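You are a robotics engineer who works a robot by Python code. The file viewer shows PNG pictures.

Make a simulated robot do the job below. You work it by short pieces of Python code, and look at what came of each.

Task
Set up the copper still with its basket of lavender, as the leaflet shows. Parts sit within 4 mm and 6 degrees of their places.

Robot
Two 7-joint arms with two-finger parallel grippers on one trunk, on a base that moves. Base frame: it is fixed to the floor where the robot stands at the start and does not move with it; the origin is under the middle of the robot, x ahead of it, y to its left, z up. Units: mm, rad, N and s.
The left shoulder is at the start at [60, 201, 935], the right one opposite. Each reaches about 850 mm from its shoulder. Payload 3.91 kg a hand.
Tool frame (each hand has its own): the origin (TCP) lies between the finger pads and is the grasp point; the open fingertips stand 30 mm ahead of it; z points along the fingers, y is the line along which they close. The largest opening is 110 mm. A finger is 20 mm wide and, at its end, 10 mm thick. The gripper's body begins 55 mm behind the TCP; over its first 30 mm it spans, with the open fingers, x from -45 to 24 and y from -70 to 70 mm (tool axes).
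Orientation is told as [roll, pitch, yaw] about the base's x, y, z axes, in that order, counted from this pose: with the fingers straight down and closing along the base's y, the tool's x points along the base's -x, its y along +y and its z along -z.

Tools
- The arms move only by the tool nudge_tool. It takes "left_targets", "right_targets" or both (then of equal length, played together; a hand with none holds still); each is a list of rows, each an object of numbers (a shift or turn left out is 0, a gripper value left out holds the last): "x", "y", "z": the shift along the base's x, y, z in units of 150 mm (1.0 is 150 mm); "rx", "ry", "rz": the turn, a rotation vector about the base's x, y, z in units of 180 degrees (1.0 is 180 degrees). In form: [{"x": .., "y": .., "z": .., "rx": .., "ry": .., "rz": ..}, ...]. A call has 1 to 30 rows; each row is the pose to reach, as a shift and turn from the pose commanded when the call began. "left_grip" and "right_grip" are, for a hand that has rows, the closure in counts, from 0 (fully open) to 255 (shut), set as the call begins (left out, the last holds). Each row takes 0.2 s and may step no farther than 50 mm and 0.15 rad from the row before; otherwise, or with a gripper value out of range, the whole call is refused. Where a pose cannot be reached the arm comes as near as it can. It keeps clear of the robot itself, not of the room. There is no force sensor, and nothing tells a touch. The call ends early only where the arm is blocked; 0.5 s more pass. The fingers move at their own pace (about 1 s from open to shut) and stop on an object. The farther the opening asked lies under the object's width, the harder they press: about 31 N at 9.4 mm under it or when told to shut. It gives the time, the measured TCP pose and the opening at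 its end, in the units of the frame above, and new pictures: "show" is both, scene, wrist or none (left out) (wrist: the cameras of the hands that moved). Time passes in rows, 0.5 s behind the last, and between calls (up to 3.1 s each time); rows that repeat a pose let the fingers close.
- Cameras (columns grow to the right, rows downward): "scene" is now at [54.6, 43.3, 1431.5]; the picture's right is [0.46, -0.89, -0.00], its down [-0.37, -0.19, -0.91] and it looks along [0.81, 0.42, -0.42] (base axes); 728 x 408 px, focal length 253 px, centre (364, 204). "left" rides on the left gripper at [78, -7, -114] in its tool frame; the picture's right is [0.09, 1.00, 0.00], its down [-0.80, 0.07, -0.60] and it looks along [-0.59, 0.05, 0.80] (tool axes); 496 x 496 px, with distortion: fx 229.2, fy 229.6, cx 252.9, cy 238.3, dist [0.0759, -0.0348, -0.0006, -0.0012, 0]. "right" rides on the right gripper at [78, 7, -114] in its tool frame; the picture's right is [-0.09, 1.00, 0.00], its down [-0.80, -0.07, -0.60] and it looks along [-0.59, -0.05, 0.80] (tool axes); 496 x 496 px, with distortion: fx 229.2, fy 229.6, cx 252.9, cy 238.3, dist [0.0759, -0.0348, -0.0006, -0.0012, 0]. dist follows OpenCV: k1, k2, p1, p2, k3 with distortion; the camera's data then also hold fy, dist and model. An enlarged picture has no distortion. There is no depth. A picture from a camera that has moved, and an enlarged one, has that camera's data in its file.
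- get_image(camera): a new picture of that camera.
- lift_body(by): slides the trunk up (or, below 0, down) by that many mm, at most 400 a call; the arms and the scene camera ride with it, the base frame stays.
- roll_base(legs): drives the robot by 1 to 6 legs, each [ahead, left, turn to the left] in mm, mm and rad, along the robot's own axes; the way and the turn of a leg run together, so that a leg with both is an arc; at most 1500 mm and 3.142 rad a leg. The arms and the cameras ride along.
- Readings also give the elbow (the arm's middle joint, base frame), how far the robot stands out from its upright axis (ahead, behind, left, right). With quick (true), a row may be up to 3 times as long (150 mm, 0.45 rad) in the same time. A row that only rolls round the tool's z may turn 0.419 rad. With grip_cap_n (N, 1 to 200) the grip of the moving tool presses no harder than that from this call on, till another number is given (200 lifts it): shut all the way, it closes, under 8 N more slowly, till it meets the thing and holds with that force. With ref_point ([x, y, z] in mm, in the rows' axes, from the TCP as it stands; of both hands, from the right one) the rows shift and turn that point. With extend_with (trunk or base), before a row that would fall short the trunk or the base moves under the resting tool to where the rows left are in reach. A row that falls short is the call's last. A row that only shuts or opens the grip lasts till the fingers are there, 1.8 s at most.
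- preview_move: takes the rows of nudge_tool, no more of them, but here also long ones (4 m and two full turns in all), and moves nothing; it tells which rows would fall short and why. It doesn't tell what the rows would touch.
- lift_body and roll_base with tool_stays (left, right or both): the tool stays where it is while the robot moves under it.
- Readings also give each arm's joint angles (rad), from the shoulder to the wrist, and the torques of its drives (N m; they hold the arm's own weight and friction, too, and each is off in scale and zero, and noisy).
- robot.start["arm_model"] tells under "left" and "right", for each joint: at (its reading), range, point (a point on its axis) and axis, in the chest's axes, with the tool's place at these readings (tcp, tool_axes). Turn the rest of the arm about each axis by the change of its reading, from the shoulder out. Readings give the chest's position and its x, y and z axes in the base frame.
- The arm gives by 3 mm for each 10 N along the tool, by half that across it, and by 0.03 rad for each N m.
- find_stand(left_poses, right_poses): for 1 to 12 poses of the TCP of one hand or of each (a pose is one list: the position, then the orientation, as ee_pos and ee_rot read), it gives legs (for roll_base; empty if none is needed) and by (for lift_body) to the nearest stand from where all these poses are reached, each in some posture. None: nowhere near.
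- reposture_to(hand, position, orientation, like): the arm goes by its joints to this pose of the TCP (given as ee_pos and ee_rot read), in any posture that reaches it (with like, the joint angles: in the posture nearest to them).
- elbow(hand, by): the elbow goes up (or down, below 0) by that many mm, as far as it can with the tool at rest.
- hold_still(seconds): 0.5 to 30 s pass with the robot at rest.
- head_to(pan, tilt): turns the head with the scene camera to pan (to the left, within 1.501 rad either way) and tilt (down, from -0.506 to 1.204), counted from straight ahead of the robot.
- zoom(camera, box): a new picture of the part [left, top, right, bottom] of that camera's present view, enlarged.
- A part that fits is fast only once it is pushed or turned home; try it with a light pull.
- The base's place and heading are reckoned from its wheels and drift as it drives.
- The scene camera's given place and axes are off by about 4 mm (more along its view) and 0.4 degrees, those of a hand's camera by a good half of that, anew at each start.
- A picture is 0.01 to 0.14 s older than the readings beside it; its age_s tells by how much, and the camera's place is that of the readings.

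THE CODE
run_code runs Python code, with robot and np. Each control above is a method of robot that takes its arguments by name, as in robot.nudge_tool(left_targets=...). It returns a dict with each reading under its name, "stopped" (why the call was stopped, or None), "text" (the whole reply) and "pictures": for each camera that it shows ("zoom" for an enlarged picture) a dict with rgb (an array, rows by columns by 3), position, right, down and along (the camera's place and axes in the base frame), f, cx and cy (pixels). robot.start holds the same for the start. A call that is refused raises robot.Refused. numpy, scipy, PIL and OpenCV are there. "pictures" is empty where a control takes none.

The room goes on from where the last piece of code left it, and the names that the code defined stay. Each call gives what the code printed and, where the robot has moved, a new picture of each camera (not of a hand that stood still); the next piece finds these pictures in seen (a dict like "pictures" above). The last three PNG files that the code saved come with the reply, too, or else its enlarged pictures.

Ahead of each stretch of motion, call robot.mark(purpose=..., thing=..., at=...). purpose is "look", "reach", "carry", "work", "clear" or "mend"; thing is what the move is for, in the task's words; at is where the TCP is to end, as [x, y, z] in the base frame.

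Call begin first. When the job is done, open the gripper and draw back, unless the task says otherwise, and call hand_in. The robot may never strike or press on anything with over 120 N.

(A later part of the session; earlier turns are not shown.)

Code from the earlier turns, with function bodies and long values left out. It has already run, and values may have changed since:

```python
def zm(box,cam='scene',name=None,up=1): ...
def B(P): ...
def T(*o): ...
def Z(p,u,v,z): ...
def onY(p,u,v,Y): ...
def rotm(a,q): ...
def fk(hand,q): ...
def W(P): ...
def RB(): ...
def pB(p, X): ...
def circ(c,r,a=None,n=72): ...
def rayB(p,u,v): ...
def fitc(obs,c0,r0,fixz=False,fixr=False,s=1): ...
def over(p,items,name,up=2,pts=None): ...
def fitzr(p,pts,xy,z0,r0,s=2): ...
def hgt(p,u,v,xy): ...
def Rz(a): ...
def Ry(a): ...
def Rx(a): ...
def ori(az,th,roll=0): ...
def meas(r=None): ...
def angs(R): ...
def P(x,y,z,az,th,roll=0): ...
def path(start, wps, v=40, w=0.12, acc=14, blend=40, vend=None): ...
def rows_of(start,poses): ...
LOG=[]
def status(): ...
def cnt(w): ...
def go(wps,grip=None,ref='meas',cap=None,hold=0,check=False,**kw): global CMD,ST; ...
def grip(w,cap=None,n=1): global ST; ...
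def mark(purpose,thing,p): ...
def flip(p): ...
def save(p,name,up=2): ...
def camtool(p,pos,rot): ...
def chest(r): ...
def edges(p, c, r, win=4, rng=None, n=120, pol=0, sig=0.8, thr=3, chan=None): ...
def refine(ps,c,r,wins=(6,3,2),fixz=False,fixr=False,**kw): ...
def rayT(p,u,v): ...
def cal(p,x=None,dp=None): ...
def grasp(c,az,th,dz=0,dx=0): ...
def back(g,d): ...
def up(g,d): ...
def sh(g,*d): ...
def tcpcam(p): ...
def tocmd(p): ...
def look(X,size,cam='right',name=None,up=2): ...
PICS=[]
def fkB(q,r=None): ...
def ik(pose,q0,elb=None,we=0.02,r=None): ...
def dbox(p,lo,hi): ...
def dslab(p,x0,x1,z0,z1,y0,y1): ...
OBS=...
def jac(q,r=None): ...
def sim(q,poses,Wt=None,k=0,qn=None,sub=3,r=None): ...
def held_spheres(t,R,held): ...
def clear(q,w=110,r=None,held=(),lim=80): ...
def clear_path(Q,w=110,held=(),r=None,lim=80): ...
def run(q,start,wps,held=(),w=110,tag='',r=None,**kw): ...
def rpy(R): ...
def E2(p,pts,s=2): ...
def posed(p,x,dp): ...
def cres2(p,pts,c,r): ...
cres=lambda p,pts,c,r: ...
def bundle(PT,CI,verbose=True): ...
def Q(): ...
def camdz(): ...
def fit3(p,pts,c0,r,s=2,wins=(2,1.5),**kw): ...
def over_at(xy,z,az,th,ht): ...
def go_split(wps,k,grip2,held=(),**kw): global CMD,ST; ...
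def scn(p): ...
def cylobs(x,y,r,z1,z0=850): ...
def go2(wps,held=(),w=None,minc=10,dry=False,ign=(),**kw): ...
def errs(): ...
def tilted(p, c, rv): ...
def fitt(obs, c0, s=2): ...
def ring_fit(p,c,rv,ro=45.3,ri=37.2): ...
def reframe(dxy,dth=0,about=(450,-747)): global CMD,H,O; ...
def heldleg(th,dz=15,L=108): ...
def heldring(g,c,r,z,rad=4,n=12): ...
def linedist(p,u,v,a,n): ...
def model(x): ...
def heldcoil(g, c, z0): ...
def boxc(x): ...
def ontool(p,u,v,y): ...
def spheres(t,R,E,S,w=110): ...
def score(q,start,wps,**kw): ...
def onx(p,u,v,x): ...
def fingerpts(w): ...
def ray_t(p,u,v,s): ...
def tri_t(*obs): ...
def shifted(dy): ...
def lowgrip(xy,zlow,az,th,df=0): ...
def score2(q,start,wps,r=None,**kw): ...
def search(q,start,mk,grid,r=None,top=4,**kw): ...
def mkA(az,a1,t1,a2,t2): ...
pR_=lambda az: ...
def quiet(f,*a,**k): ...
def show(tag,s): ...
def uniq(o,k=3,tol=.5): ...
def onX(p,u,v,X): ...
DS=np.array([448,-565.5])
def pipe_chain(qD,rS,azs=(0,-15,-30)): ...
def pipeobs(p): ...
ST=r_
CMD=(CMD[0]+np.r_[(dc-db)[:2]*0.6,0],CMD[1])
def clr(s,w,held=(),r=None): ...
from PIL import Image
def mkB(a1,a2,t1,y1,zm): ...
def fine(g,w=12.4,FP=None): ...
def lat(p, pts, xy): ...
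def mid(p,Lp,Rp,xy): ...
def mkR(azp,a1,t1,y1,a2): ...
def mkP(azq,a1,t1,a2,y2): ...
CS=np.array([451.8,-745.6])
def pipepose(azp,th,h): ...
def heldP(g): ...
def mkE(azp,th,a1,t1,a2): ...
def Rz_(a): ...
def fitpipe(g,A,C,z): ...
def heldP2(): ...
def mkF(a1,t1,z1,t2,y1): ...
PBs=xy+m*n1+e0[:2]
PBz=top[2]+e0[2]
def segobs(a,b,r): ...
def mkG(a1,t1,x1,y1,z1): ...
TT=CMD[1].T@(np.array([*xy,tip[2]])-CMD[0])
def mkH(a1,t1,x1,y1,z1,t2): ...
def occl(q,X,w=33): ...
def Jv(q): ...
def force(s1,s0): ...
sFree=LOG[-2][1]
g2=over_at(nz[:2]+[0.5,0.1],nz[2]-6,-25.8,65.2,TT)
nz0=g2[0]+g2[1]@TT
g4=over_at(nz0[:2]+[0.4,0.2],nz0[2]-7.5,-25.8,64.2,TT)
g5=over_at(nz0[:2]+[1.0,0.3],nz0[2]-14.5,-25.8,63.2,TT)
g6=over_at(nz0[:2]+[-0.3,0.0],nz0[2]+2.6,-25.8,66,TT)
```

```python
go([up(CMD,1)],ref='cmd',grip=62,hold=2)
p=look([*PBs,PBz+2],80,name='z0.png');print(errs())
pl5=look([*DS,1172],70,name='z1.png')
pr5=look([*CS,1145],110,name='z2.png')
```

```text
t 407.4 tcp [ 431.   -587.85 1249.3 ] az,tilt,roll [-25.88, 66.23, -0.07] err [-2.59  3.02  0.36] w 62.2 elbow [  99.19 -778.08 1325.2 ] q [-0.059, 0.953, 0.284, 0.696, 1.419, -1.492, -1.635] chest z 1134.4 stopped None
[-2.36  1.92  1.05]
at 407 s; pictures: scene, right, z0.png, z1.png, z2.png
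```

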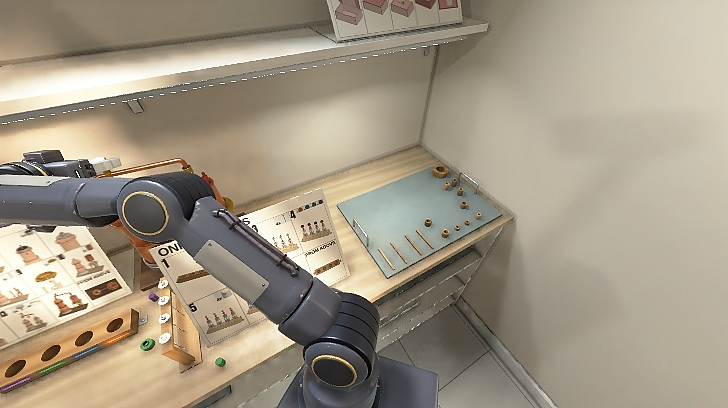

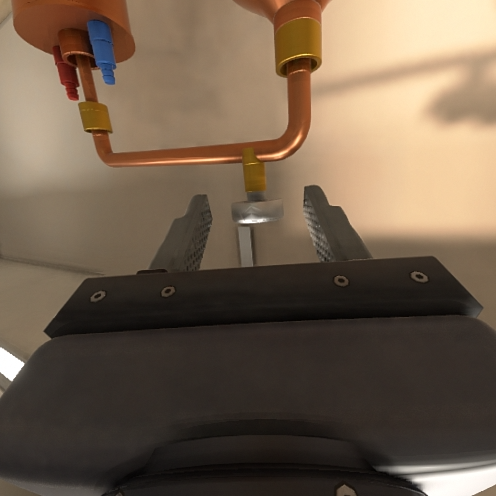

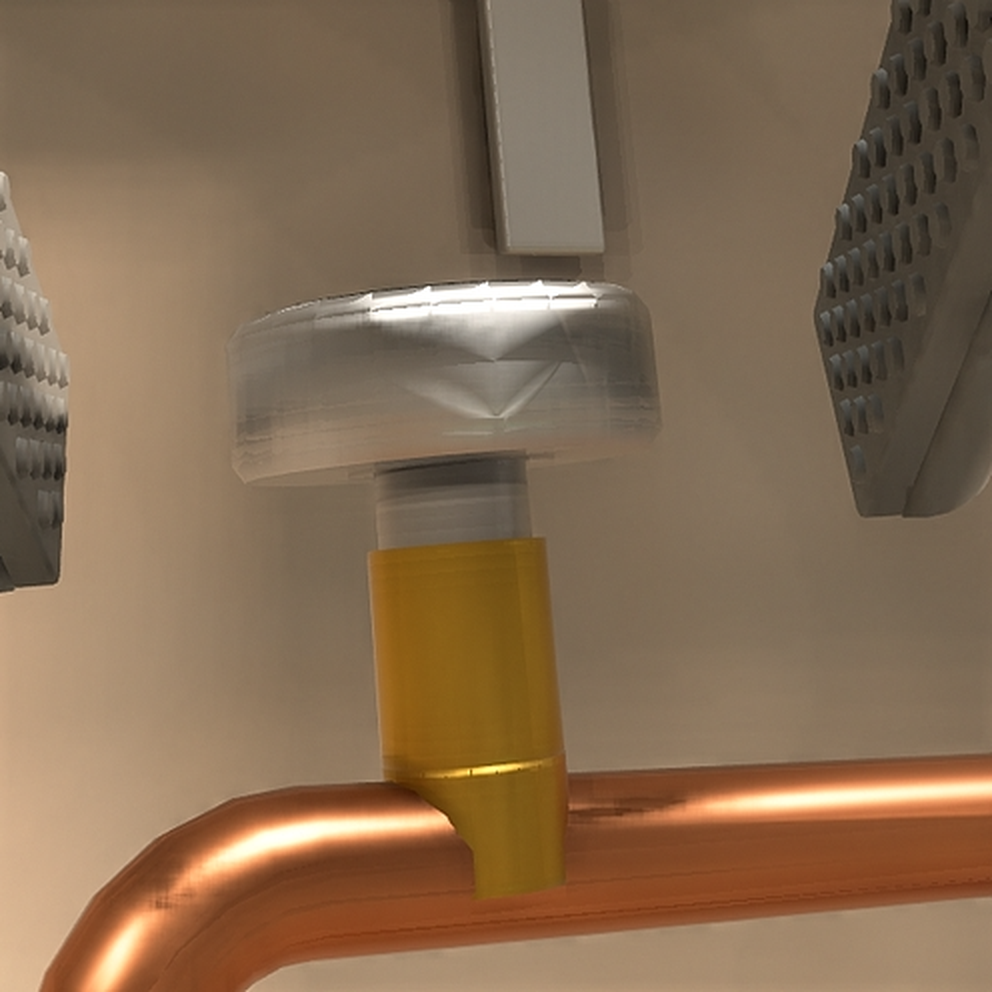

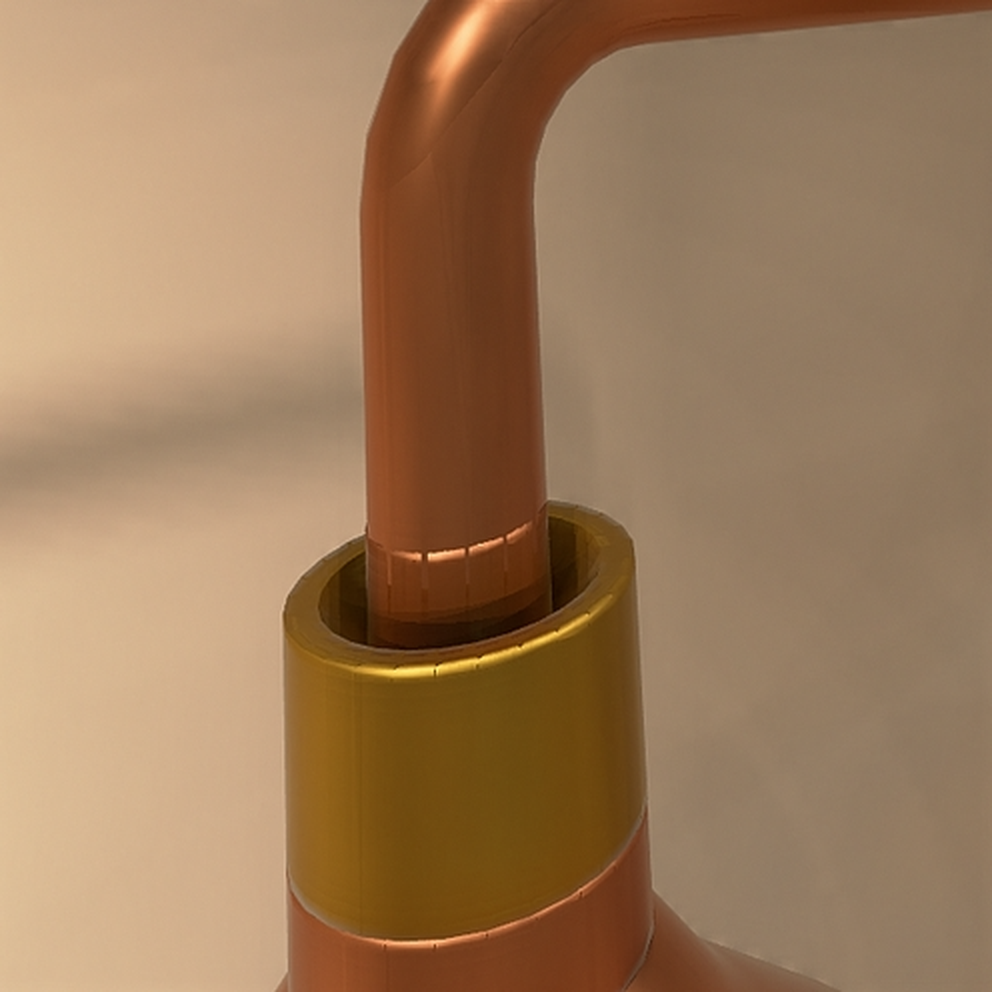

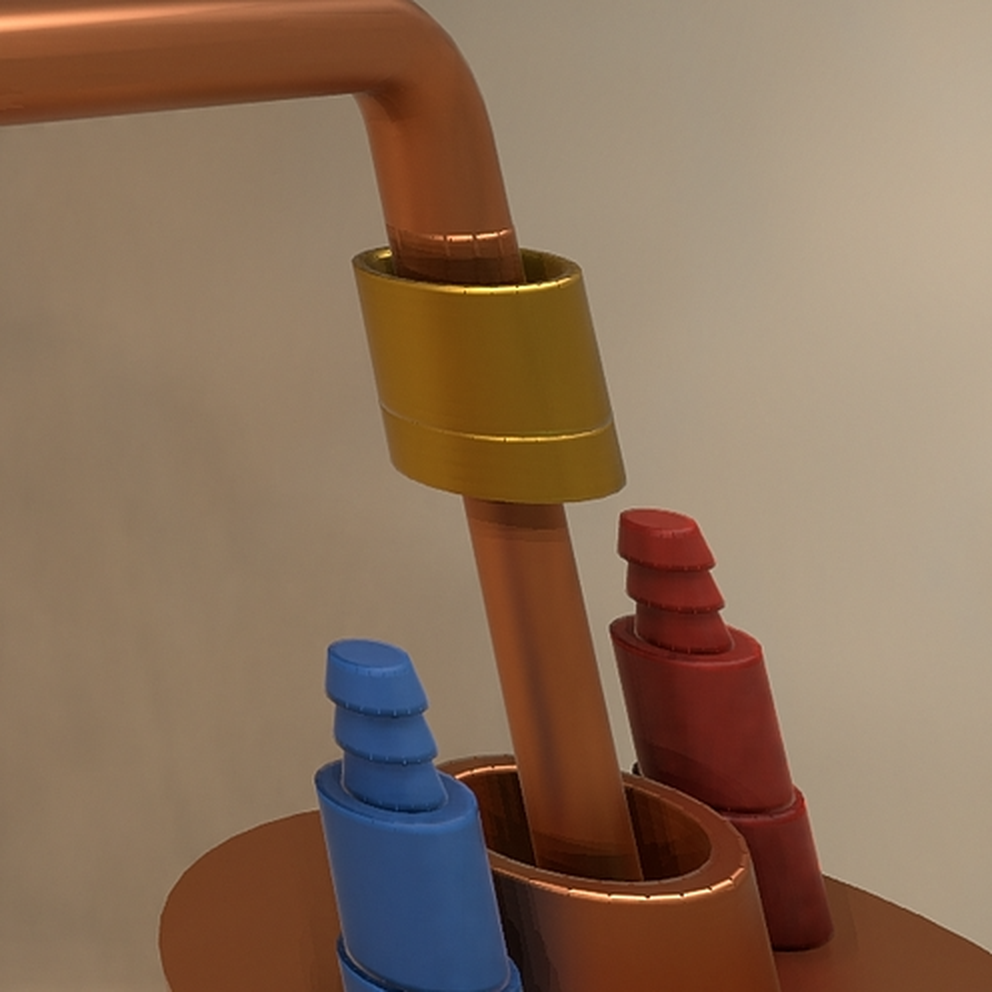

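```python
prev=None
for c,s in LOG[:-38]:
    e=(B(s['right_ee_pos'])-c[0]);print(s['time'],c[0].round(),np.round(angs(c[1])[:2]),'ez',e[2].round(1),'w',s['right_grip_width'],'t2',s['right_joint torques'][1],'t4',s['right_joint torques'][3],[i for i,x in enumerate(PICS) if x['t']==s['time']])
```

```text
16.6 [  255. -1195.  1115.] [-35.  30.] ez 2.2 w 109.8 t2 6.96 t4 -3.4 []
18.5 [  321. -1195.   984.] [-35.  30.] ez -0.6 w 109.8 t2 13.39 t4 -2.48 []
20.1 [  329. -1203.   960.] [-35.  30.] ez -1.1 w 109.8 t2 14.1 t4 -1.85 []
25.4 [ 425. -700. 1085.] [10. 30.] ez 1.7 w 98.0 t2 17.35 t4 -2.15 [1, 2]
28.8 [ 240. -745. 1280.] [12. 30.] ez 1.3 w 98.0 t2 8.95 t4 -3.99 []
34.6 [ 440. -572. 1035.] [25. 30.] ez -1.0 w 98.0 t2 -18.99 t4 -5.64 [5, 6, 7]
35.8 [ 440. -572. 1001.] [25. 30.] ez 1.9 w 98.0 t2 -17.26 t4 -4.89 [8, 9]
42.7 [   80. -1202.   945.] [20. 20.] ez 1.0 w 110.0 t2 -11.47 t4 -2.38 [11, 12]
43.9 [   81. -1204.   899.] [20. 20.] ez -0.3 w 101.9 t2 -13.0 t4 -1.45 [13]
51.1 [ 445. -571. 1038.] [25. 20.] ez 0.5 w 87.7 t2 -18.25 t4 -4.51 [15]
52.7 [ 444. -572. 1024.] [25. 20.] ez -1.1 w 87.7 t2 -18.78 t4 -4.72 [16]
58.9 [  312. -1312.  1023.] [-33.  30.] ez -0.1 w 109.5 t2 -15.15 t4 -3.74 [18, 19, 20, 21]
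60.5 [  292. -1254.  1018.] [-33.  30.] ez -1.0 w 109.5 t2 -13.14 t4 -4.17 [22]
61.5 [  309. -1264.   981.] [-33.  30.] ez -0.9 w 109.5 t2 -15.97 t4 -3.51 []
68.3 [ 443. -571. 1123.] [25. 30.] ez -0.4 w 97.9 t2 -17.32 t4 -5.65 [24, 25]
69.5 [ 441. -571. 1093.] [25. 30.] ez 3.4 w 97.9 t2 -14.12 t4 -3.46 [26, 27]
70.0 [ 441. -571. 1088.] [25. 30.] ez 7.7 w 97.9 t2 -10.93 t4 -1.63 [28]
71.0 [ 441. -571. 1099.] [25. 30.] ez -0.8 w 97.9 t2 -17.68 t4 -5.7 [29]
71.6 [ 441. -571. 1095.] [25. 30.] ez -0.1 w 97.9 t2 -16.91 t4 -4.75 []
73.4 [ 435. -574. 1133.] [25. 30.] ez 0.7 w 110.0 t2 -16.61 t4 -4.74 []
79.1 [  177. -1337.   997.] [-10.  40.] ez 1.1 w 39.9 t2 -15.03 t4 -3.18 [31, 32]
80.4 [  208. -1345.   954.] [-10.  40.] ez -0.4 w 39.9 t2 -15.58 t4 -3.34 []
88.5 [ 437. -569. 1186.] [10. 40.] ez 1.9 w 6.9 t2 -16.15 t4 -5.36 [34]
89.4 [ 434. -568. 1175.] [10. 40.] ez -0.6 w 6.9 t2 -15.16 t4 -5.4 [35]
90.7 [ 435. -568. 1135.] [10. 40.] ez 0.8 w 6.8 t2 -15.22 t4 -5.34 [36]
92.6 [ 435. -568. 1078.] [10. 40.] ez 6.3 w 6.8 t2 -10.43 t4 -2.16 [37]
93.1 [ 435. -568. 1083.] [10. 40.] ez 1.4 w 6.9 t2 -15.2 t4 -3.9 []
95.1 [ 430. -568. 1135.] [10. 40.] ez 0.2 w 15.9 t2 -15.09 t4 -5.2 [39]
100.8 [  218. -1405.   943.] [-80.  30.] ez 0.4 w 35.9 t2 -17.18 t4 -3.41 [40, 41]
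102.0 [  223. -1425.   903.] [-80.  30.] ez -0.8 w 35.9 t2 -17.56 t4 -3.63 []
109.6 [ 438. -568. 1127.] [10. 30.] ez 0.2 w 17.3 t2 -17.55 t4 -4.91 [43]
111.4 [ 438. -568. 1080.] [10. 30.] ez 1.7 w 17.3 t2 -14.69 t4 -3.74 [44]
112.3 [ 438. -568. 1082.] [10. 30.] ez -0.9 w 24.0 t2 -17.04 t4 -4.98 []
113.5 [ 434. -568. 1132.] [10. 30.] ez 0.4 w 24.0 t2 -17.03 t4 -4.78 [45]
119.0 [   77. -1318.   941.] [15. 26.] ez 0.9 w 102.1 t2 -15.41 t4 -3.04 [46, 47]
120.9 [   79. -1318.   899.] [15. 26.] ez -0.7 w 102.1 t2 -15.96 t4 -2.24 []
123.7 [   79. -1318.   919.] [15. 26.] ez -0.8 w 87.4 t2 -15.32 t4 -2.82 [49]
130.1 [ 436. -570. 1127.] [15. 26.] ez 0.7 w 87.4 t2 -17.51 t4 -4.77 [50]
131.1 [ 435. -569. 1117.] [15. 26.] ez 0.1 w 87.4 t2 -17.5 t4 -4.91 [51]
131.7 [ 436. -570. 1117.] [15. 26.] ez -1.1 w 87.4 t2 -17.26 t4 -4.99 [52]
138.2 [  315. -1397.  1001.] [-72.  45.] ez 0.6 w 99.6 t2 -16.51 t4 -3.8 [54, 55, 56]
139.5 [  325. -1424.   971.] [-72.  45.] ez -0.1 w 85.5 t2 -18.41 t4 -3.31 []
147.0 [ 431. -568. 1198.] [10. 45.] ez 0.3 w 22.6 t2 -15.64 t4 -5.33 [59]
148.1 [ 431. -569. 1180.] [10. 45.] ez 0.5 w 22.6 t2 -14.67 t4 -4.79 [60]
151.1 [ 425. -745. 1120.] [ 5. 25.] ez -0.3 w 44.5 t2 -13.12 t4 -4.68 [62, 63]
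158.3 [   84. -1622.   991.] [-72.  20.] ez 1.2 w 44.5 t2 -17.75 t4 -3.63 [66, 67]
159.6 [   89. -1640.   945.] [-72.  20.] ez 0.8 w 44.5 t2 -18.14 t4 -3.62 []
167.9 [ 445. -749.  968.] [10. 20.] ez 1.0 w 19.7 t2 -18.76 t4 -4.55 [69]
168.8 [ 446. -749.  952.] [10. 20.] ez 1.1 w 19.7 t2 -16.74 t4 -4.51 [70, 71, 72]
175.9 [   61. -1412.   954.] [-40.  20.] ez 0.0 w 59.8 t2 -11.8 t4 -2.32 [74]
176.9 [   62. -1413.   926.] [-40.  20.] ez 0.7 w 59.8 t2 -11.93 t4 -2.14 []
185.0 [ 446. -748. 1005.] [10. 20.] ez 0.2 w 39.3 t2 -18.52 t4 -4.69 [76]
186.4 [ 446. -749.  976.] [10. 20.] ez 2.5 w 39.3 t2 -17.54 t4 -4.22 [77]
193.4 [  190. -1609.  1023.] [-50.  30.] ez -1.0 w 54.1 t2 -18.23 t4 -3.9 [79]
194.7 [  191. -1611.   985.] [-50.  30.] ez -0.9 w 39.2 t2 -17.88 t4 -4.05 [80]
203.2 [ 495. -752. 1012.] [38. 30.] ez 1.2 w 9.2 t2 -19.18 t4 -4.66 [82, 83]
204.3 [ 497. -753. 1006.] [38. 30.] ez 0.5 w 9.2 t2 -19.7 t4 -4.56 [84]
205.5 [ 497. -753.  990.] [38. 30.] ez 3.0 w 9.2 t2 -16.67 t4 -4.11 [85]
212.1 [  247. -1587.  1022.] [-60.  22.] ez 0.7 w 30.0 t2 -19.17 t4 -4.28 [87]
213.2 [  248. -1587.   985.] [-60.  22.] ez -0.2 w 30.0 t2 -19.15 t4 -4.36 []
221.9 [ 421. -706. 1011.] [12. 22.] ez -0.4 w 9.0 t2 -18.83 t4 -4.46 [89]
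223.1 [ 422. -707.  992.] [12. 22.] ez 3.0 w 9.0 t2 -17.55 t4 -3.74 [90]
230.5 [  247. -1632.  1021.] [-58.  22.] ez 0.1 w 25.8 t2 -20.33 t4 -4.44 [92, 93, 94]
231.5 [  248. -1632.   985.] [-58.  22.] ez 0.1 w 25.8 t2 -20.36 t4 -4.25 []
239.0 [ 421. -793. 1010.] [ 8. 22.] ez 1.6 w 8.9 t2 -16.88 t4 -4.25 [96]
240.1 [ 422. -794.  991.] [ 8. 22.] ez 1.8 w 8.9 t2 -15.23 t4 -4.17 [97]
246.1 [  206. -1224.   946.] [-100.   15.] ez 1.1 w 101.9 t2 -9.67 t4 -2.26 [101, 102, 103]
247.5 [  209. -1227.   906.] [-100.   15.] ez 0.5 w 101.9 t2 -11.3 t4 -1.95 [104]
253.8 [ 447. -751. 1059.] [20. 15.] ez -0.2 w 87.3 t2 -20.17 t4 -5.53 [107, 108, 109, 110, 111, 112]
254.9 [ 448. -751. 1037.] [20. 15.] ez 0.9 w 87.3 t2 -20.27 t4 -5.09 [113, 114]
256.2 [ 448. -751. 1030.] [20. 15.] ez 3.6 w 87.3 t2 -17.02 t4 -4.44 [115]
256.7 [ 448. -751. 1032.] [20. 15.] ez -1.7 w 101.3 t2 -18.86 t4 -4.32 [116, 117]
261.7 [  336. -1538.  1000.] [-52.  35.] ez 0.8 w 101.3 t2 -18.06 t4 -4.43 [118, 119]
263.6 [  336. -1537.   959.] [-52.  35.] ez 1.4 w 101.3 t2 -18.68 t4 -4.35 []
270.4 [ 443. -751. 1117.] [12. 35.] ez 0.7 w 78.0 t2 -17.47 t4 -5.59 [121, 122]
271.8 [ 443. -751. 1093.] [12. 35.] ez 3.6 w 78.0 t2 -15.44 t4 -4.9 [123]
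273.1 [ 443. -751. 1095.] [12. 35.] ez 0.2 w 99.8 t2 -15.86 t4 -4.67 [124, 125]
279.2 [  329. -1589.  1035.] [-76.  57.] ez 0.7 w 99.8 t2 -17.95 t4 -3.81 [126]
280.7 [  338. -1625.  1008.] [-76.  57.] ez 0.4 w 52.7 t2 -20.08 t4 -3.76 [127]
282.4 [  339. -1625.  1008.] [-76.  57.] ez 0.9 w 8.1 t2 -21.13 t4 -4.39 [128, 129]
289.0 [ 440. -753. 1225.] [18. 57.] ez 1.3 w 8.1 t2 -13.76 t4 -5.5 [130, 131, 132, 133]
289.9 [ 441. -752. 1218.] [18. 57.] ez 0.6 w 8.1 t2 -13.54 t4 -5.53 [134, 135]
291.5 [ 440. -752. 1206.] [18. 57.] ez 1.0 w 8.1 t2 -13.15 t4 -5.61 [136, 137]
293.6 [ 440. -752. 1129.] [18. 57.] ez 1.2 w 8.1 t2 -13.62 t4 -5.23 [138]
294.7 [ 440. -752. 1118.] [18. 57.] ez 2.1 w 8.1 t2 -13.02 t4 -4.06 [139]
295.4 [ 440. -752. 1120.] [18. 57.] ez 0.8 w 34.4 t2 -12.79 t4 -4.76 [140, 141]
301.8 [  209. -1526.   943.] [-0. 44.] ez 0.7 w 34.4 t2 -17.89 t4 -3.27 [142, 143, 144]
303.2 [  210. -1528.   899.] [ 0. 44.] ez 1.0 w 80.6 t2 -18.09 t4 -3.26 [145]
311.3 [ 441. -748. 1214.] [ 0. 46.] ez 1.6 w 67.7 t2 -14.9 t4 -5.29 [147, 148, 149, 150]
312.6 [ 443. -747. 1203.] [ 0. 44.] ez -0.4 w 67.7 t2 -15.23 t4 -5.19 [151]
314.1 [ 443. -747. 1183.] [ 0. 44.] ez -0.5 w 67.7 t2 -16.25 t4 -5.01 [152, 153]
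at 407 s; pictures: none, as the robot has not moved
```

```python
def sv(i,name,s=2):
    v=PICS[i];Image.fromarray(v['rgb']).resize((v['rgb'].shape[1]*s,v['rgb'].shape[0]*s),Image.LANCZOS).save(name)
sv(39,'z0.png');sv(43,'z1.png');sv(45,'z2.png')
```

```text
at 407 s; pictures: z0.png, z1.png, z2.png
```

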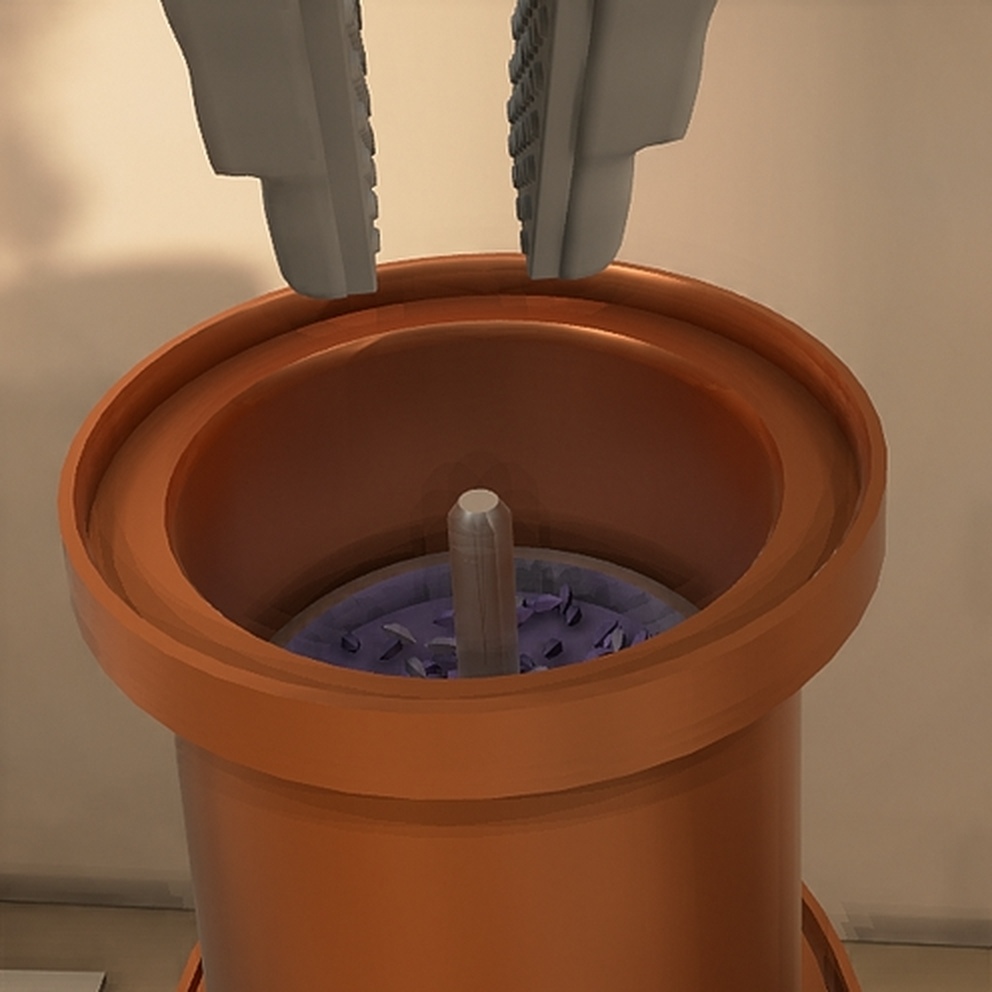

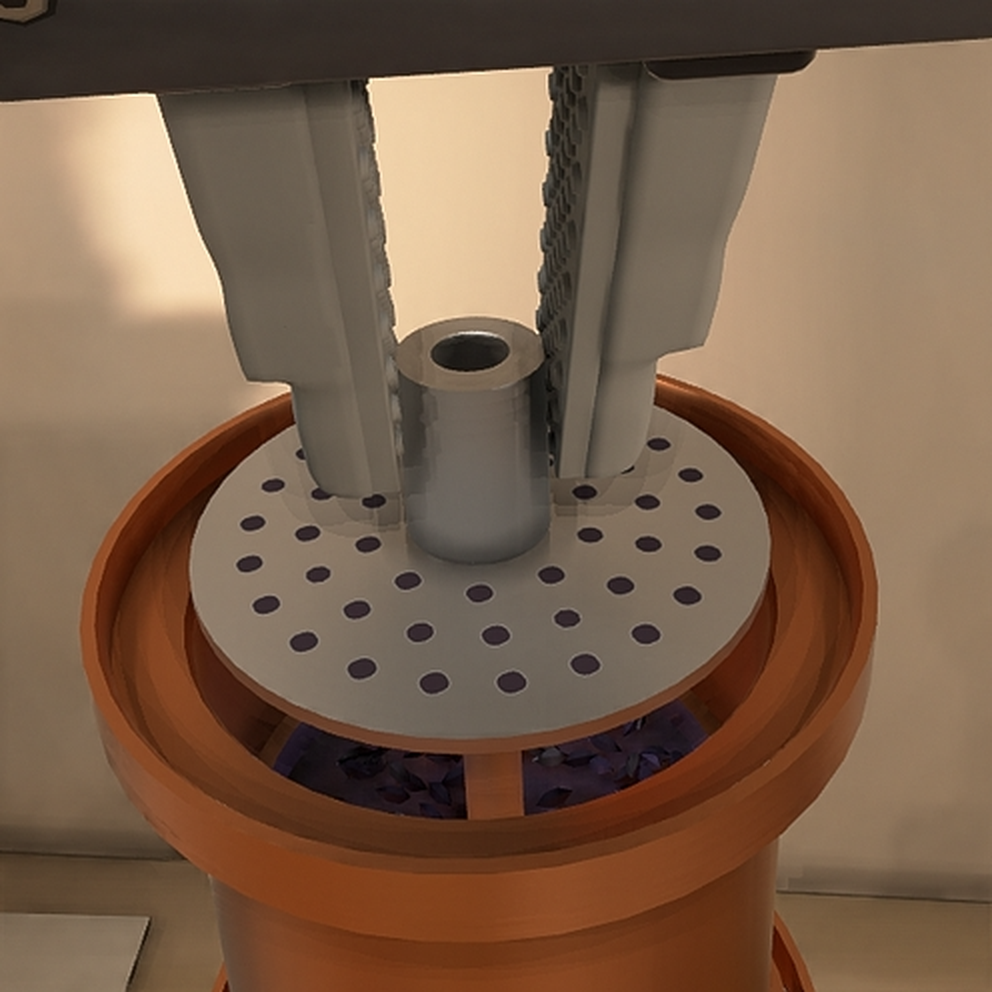

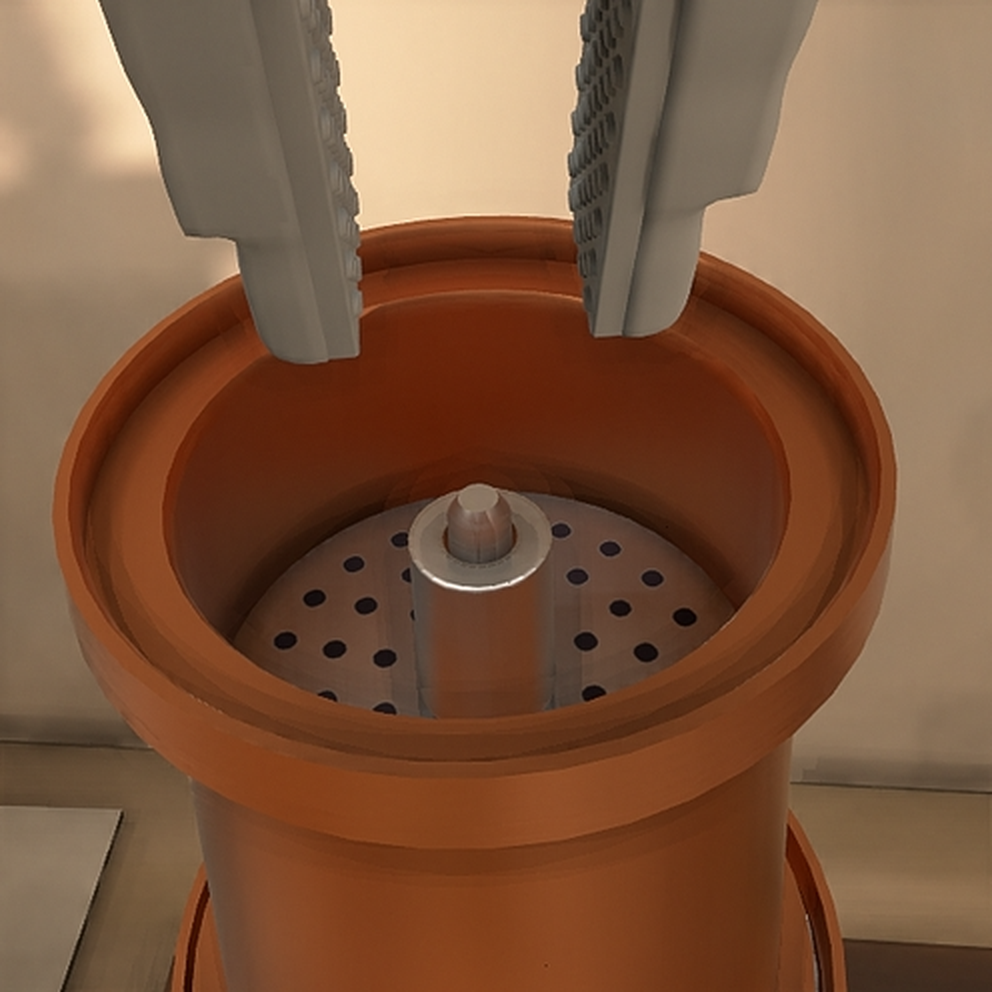

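```python
def rimfit(pic,pts,c0,r):
    c,_,e=fitc([E2(pic,pts)],np.array(c0,float),r,fixr=True);return c,e
A_,B_,C_=PICS[39],PICS[43],PICS[45]
ca,e=rimfit(A_,[(58,505),(100,385),(250,292),(500,252),(760,315),(884,440),(800,600),(450,701),(150,625)],[448,-568,1090],45.5);print(ca,e)
cc,e=rimfit(C_,[(54,505),(120,345),(300,240),(480,215),(760,290),(893,465),(800,665),(480,778),(150,688)],[448,-568,1090],45.5);print(cc,e)
print('rod top',hgt(A_,478/2,500/2,ca[:2]),hgt(C_,478/2,497/2,cc[:2]))
ra=hgt(A_,478/2,500/2,ca[:2]);rc=hgt(C_,478/2,497/2,cc[:2])
print('basket rim outer',fitzr(A_,[(268,640),(330,592),(400,560),(440,551),(530,549),(600,563),(660,588),(700,610)],ra[:2],1050,32))
print('sieve top edge',fitzr(C_,[(235,637),(270,585),(330,535),(400,502),(560,495),(630,518),(690,557),(738,608)],rc[:2],1050,32))
print('hub top',fitzr(C_,[(408,540),(553,532),(482,590),(440,498),(520,494)],rc[:2],1075,9))
cb,e=rimfit(B_,[(190,570),(240,450),(720,450),(771,550),(700,675),(480,741),(260,685)],[448,-568,1100],31.5);print(cb,e)
print('disc bottom',fitzr(B_,[(480,755),(300,718),(660,712)],cb[:2],1098,31.5),'hub top',fitzr(B_,[(397,355),(544,348),(470,390),(470,316)],cb[:2],1120,9))
```

```text
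[ 440.09 -567.08 1091.26] 0.6236008597618845
[ 438.44 -565.99 1092.65] 0.49531364158776675
rod top [ 440.16 -567.59 1079.54] [ 438.49 -566.36 1081.6 ]
basket rim outer (array([1049.47,   33.44]), np.float64(0.39053587607706847))
sieve top edge (array([1053.71,   33.45]), np.float64(0.3372923018511729))
hub top (array([1075.78,    8.42]), np.float64(0.11291062420976512))
[ 432.39 -568.18 1100.22] 0.4409874269192606
disc bottom (array([1097.93,   30.91]), np.float64(0.2793666543246288)) hub top (array([1121.57,    7.67]), np.float64(0.08208193348448287))
at 407 s; pictures: none, as the robot has not moved
```

```python
for i in range(74,118): print(i,PICS[i]['t'],PICS[i]['cam'],round(PICS[i]['f']),end=' | ')
sv(76,'z0.png');sv(77,'z1.png');sv(78,'z2.png')
```

```text
74 175.9 right 800 | 75 178.8 right 883 | 76 185.0 right 770 | 77 186.4 right 824 | 78 187.2 right 824 | 79 193.4 right 602 | 80 194.7 right 560 | 81 196.6 right 554 | 82 203.2 right 1390 | 83 203.2 right 508 | 84 204.3 right 1616 | 85 205.5 right 486 | 86 206.2 right 485 | 87 212.1 right 641 | 88 214.7 right 575 | 89 221.9 right 1737 | 90 223.1 right 501 | 91 223.9 right 500 | 92 230.5 right 634 | 93 230.5 right 675 | 94 230.5 right 468 | 95 232.7 right 574 | 96 239.0 right 1751 | 97 240.1 right 506 | 98 241.0 right 503 | 99 241.0 right 423 | 100 241.0 scene 3369 | 101 246.1 right 561 | 102 246.1 right 1643 | 103 246.1 right 1816 | 104 247.5 right 490 | 105 248.2 right 497 | 106 248.2 right 1582 | 107 253.8 right 475 | 108 253.8 right 1264 | 109 253.8 right 1418 | 110 253.8 right 923 | 111 253.8 right 1350 | 112 253.8 right 2026 | 113 254.9 right 473 | 114 254.9 right 1234 | 115 256.2 right 465 | 116 256.7 right 465 | 117 256.7 scene 2270 |
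at 407 s; pictures: z0.png, z1.png, z2.png
```

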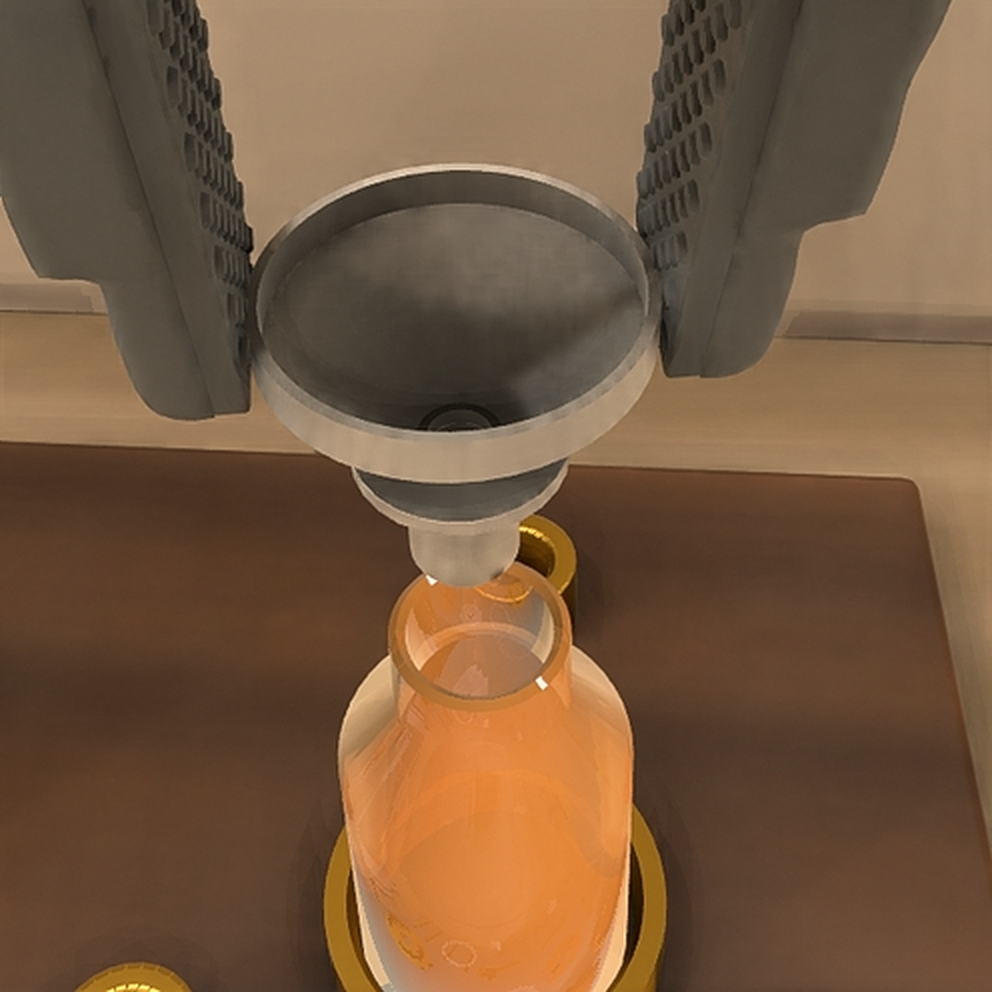

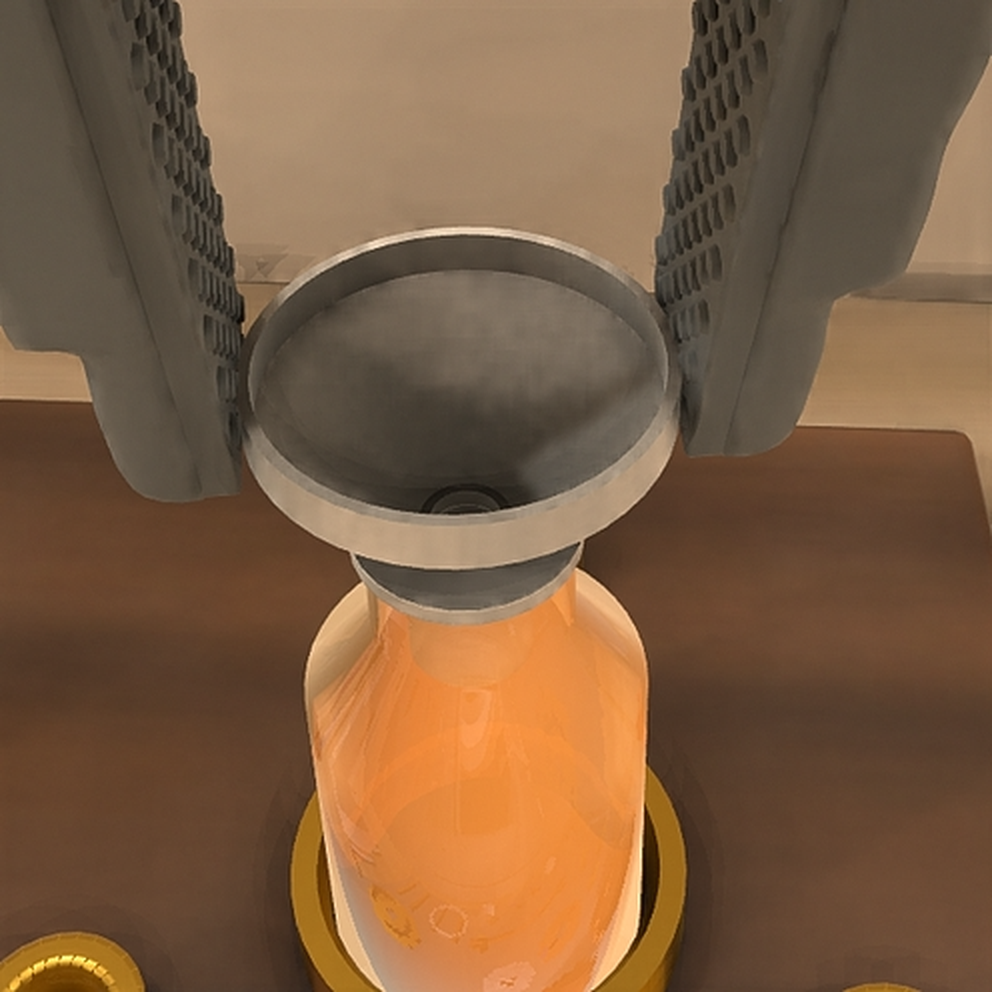

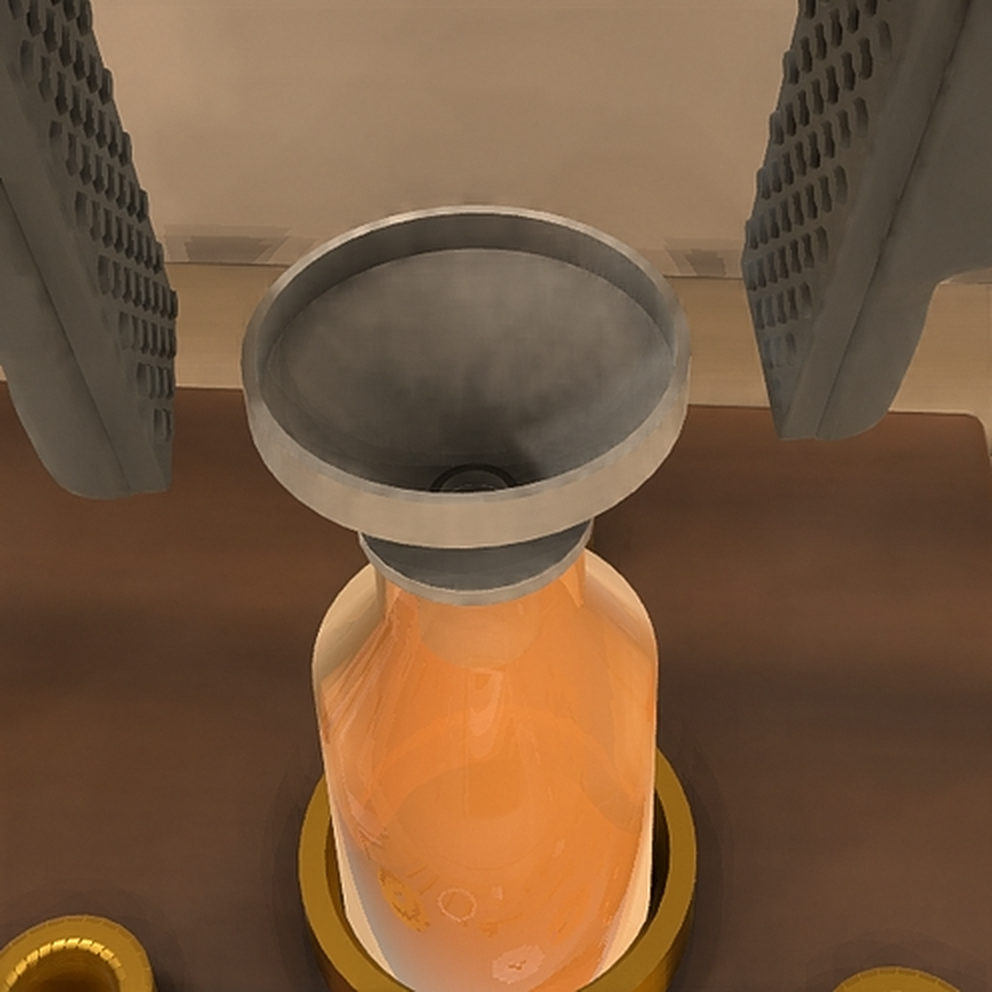

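```python
A_,C_=PICS[76],PICS[78]
ra,e=rimfit(A_,[(324,905),(335,850),(637,805),(660,860),(666,915),(645,985),(345,980)],[452,-748,882],24);print(ra,e)
rc,e=rimfit(C_,[(299,860),(310,808),(660,752),(688,800),(696,860),(660,955),(335,955)],[452,-748,882],24);print(rc,e)
print('mouth',fitzr(A_,[(388,640),(571,628),(480,709),(415,688),(545,685),(540,573)],ra[:2],945,10)[0]-[ra[2],0])
print('flange underside',fitzr(C_,[(362,552),(400,587),(480,604),(550,586),(591,540)],rc[:2],945,12)[0]-[rc[2],0])
OBS['thermoS']=cylobs(*PBs,17.5,PBz+19,PBz+4)
st0=CMD
for end in[P(215,-640,1300,-15,70),P(200,-800,1310,0,66),P(230,-960,1290,10,66),P(250,-1100,1250,-25,80)]:
    go2([back(st0,60),end],w=110,v=35,acc=10,blend=[25],dry=True)
```

```text
[ 457.09 -748.12  867.74] 0.11557526937481853
[ 458.3  -747.43  869.38] 0.15572169250453557
mouth [57.07 10.97]
flange underside [57.49 12.89]
plan 11 q [-0.21  0.41  0.41  1.64  1.51 -1.7  -1.29] lim 5 0.31 dq 0.2 {'shelf': (29, 42, 2), 'pipeS': (33, 47, 0), 'thermoS': (30, 51, 0)}
plan 14 q [ 0.05 -0.29  0.34  2.1   1.72 -1.08 -1.62] lim 5 0.43 dq 0.23 {'shelf': (28, 42, 2), 'pipeS': (33, 47, 0), 'thermoS': (30, 51, 0)}
plan 17 q [ 0.07 -0.69 -0.28  2.17  2.01 -0.48 -2.45] lim 5 0.44 dq 0.25 {'shelf': (28, 42, 2), 'pipeS': (33, 47, 0), 'thermoS': (27, 51, 4)}
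plan 21 q [ 0.45 -0.46 -0.39  2.31  0.66 -0.65 -0.92] lim 3 0.35 dq 0.2 {'shelf': (28, 42, 2), 'pipeS': (33, 47, 0), 'thermoS': (13, 51, 4)}
at 407 s; pictures: none, as the robot has not moved
```

```python
for end in[P(240,-590,1290,-8,48),P(220,-560,1290,-15,46),P(250,-560,1285,-18,48),P(200,-600,1280,-8,46)]:
    go2([back(st0,62),end],w=110,v=35,acc=10,blend=[25],dry=True)
    qe=sim(Q(),path(CMD,[back(st0,62),end],v=35,acc=10,blend=[25]))[-1]
    print('   cam',(end[0]+end[1]@[78,7,-114]).round(),[occl(qe,np.array(X),110)[0] for X in[(448,-597,1240),(448,-566,1090),(452,-745,1110),(452,-745,1000)]])
```

```text
plan 10 q [-0.1   0.51  0.53  1.31  1.77 -1.58 -1.6 ] lim 5 0.41 dq 0.16 {'shelf': (29, 42, 2), 'pipeS': (33, 47, 0), 'thermoS': (30, 51, 0)}
   cam [ 105. -564. 1308.] [(14, -33), (14, 0), (12, -14), (8, -7)]
plan 10 q [-0.21  0.64  0.52  1.14  1.76 -1.75 -1.53] lim 5 0.26 dq 0.11 {'shelf': (28, 42, 2), 'pipeS': (33, 47, 0), 'thermoS': (30, 51, 0)}
   cam [  90. -518. 1313.] [(13, -26), (13, -12), (9, -45), (8, -43)]
plan 9 q [-0.2   0.69  0.49  1.07  1.71 -1.74 -1.54] lim 5 0.27 dq 0.1 {'shelf': (28, 42, 2), 'pipeS': (33, 47, 0), 'thermoS': (30, 51, 0)}
   cam [ 122. -511. 1303.] [(13, -21), (12, -14), (9, -47), (8, -48)]
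plan 11 q [-0.12  0.45  0.56  1.43  1.83 -1.61 -1.51] lim 5 0.39 dq 0.17 {'shelf': (28, 42, 2), 'pipeS': (33, 47, 0), 'thermoS': (30, 51, 0)}
   cam [  66. -574. 1303.] [(15, -30), (15, -7), (12, -18), (8, 2)]
at 407 s; pictures: none, as the robot has not moved
```

```python
end=P(240,-590,1290,-8,48)
mark('clear','thermometer',end)
go2([back(st0,62),end],w=110,grip=110,v=35,acc=10,blend=[25],hold=1)
pf=look([450,-655,1070],480,name='z0.png')
pf2=look([450,-655,1180],260,name='z1.png')
pf3=look([450,-700,930],300,name='z2.png')
```

```text
plan 10 q [-0.1   0.51  0.53  1.31  1.77 -1.58 -1.6 ] lim 5 0.41 dq 0.16 {'shelf': (29, 42, 2), 'pipeS': (33, 47, 0), 'thermoS': (30, 51, 0)}
t 410.0 tcp [ 237.78 -588.33 1289.8 ] az,tilt,roll [-7.99, 48.07, 0.08] err [-2.22  1.67 -0.2 ] w 110.0 elbow [  40.01 -881.9  1420.2 ] q [-0.106, 0.501, 0.532, 1.321, 1.77, -1.583, -1.588] chest z 1134.4 stopped None
at 410 s; pictures: scene, right, z0.png, z1.png, z2.png
```

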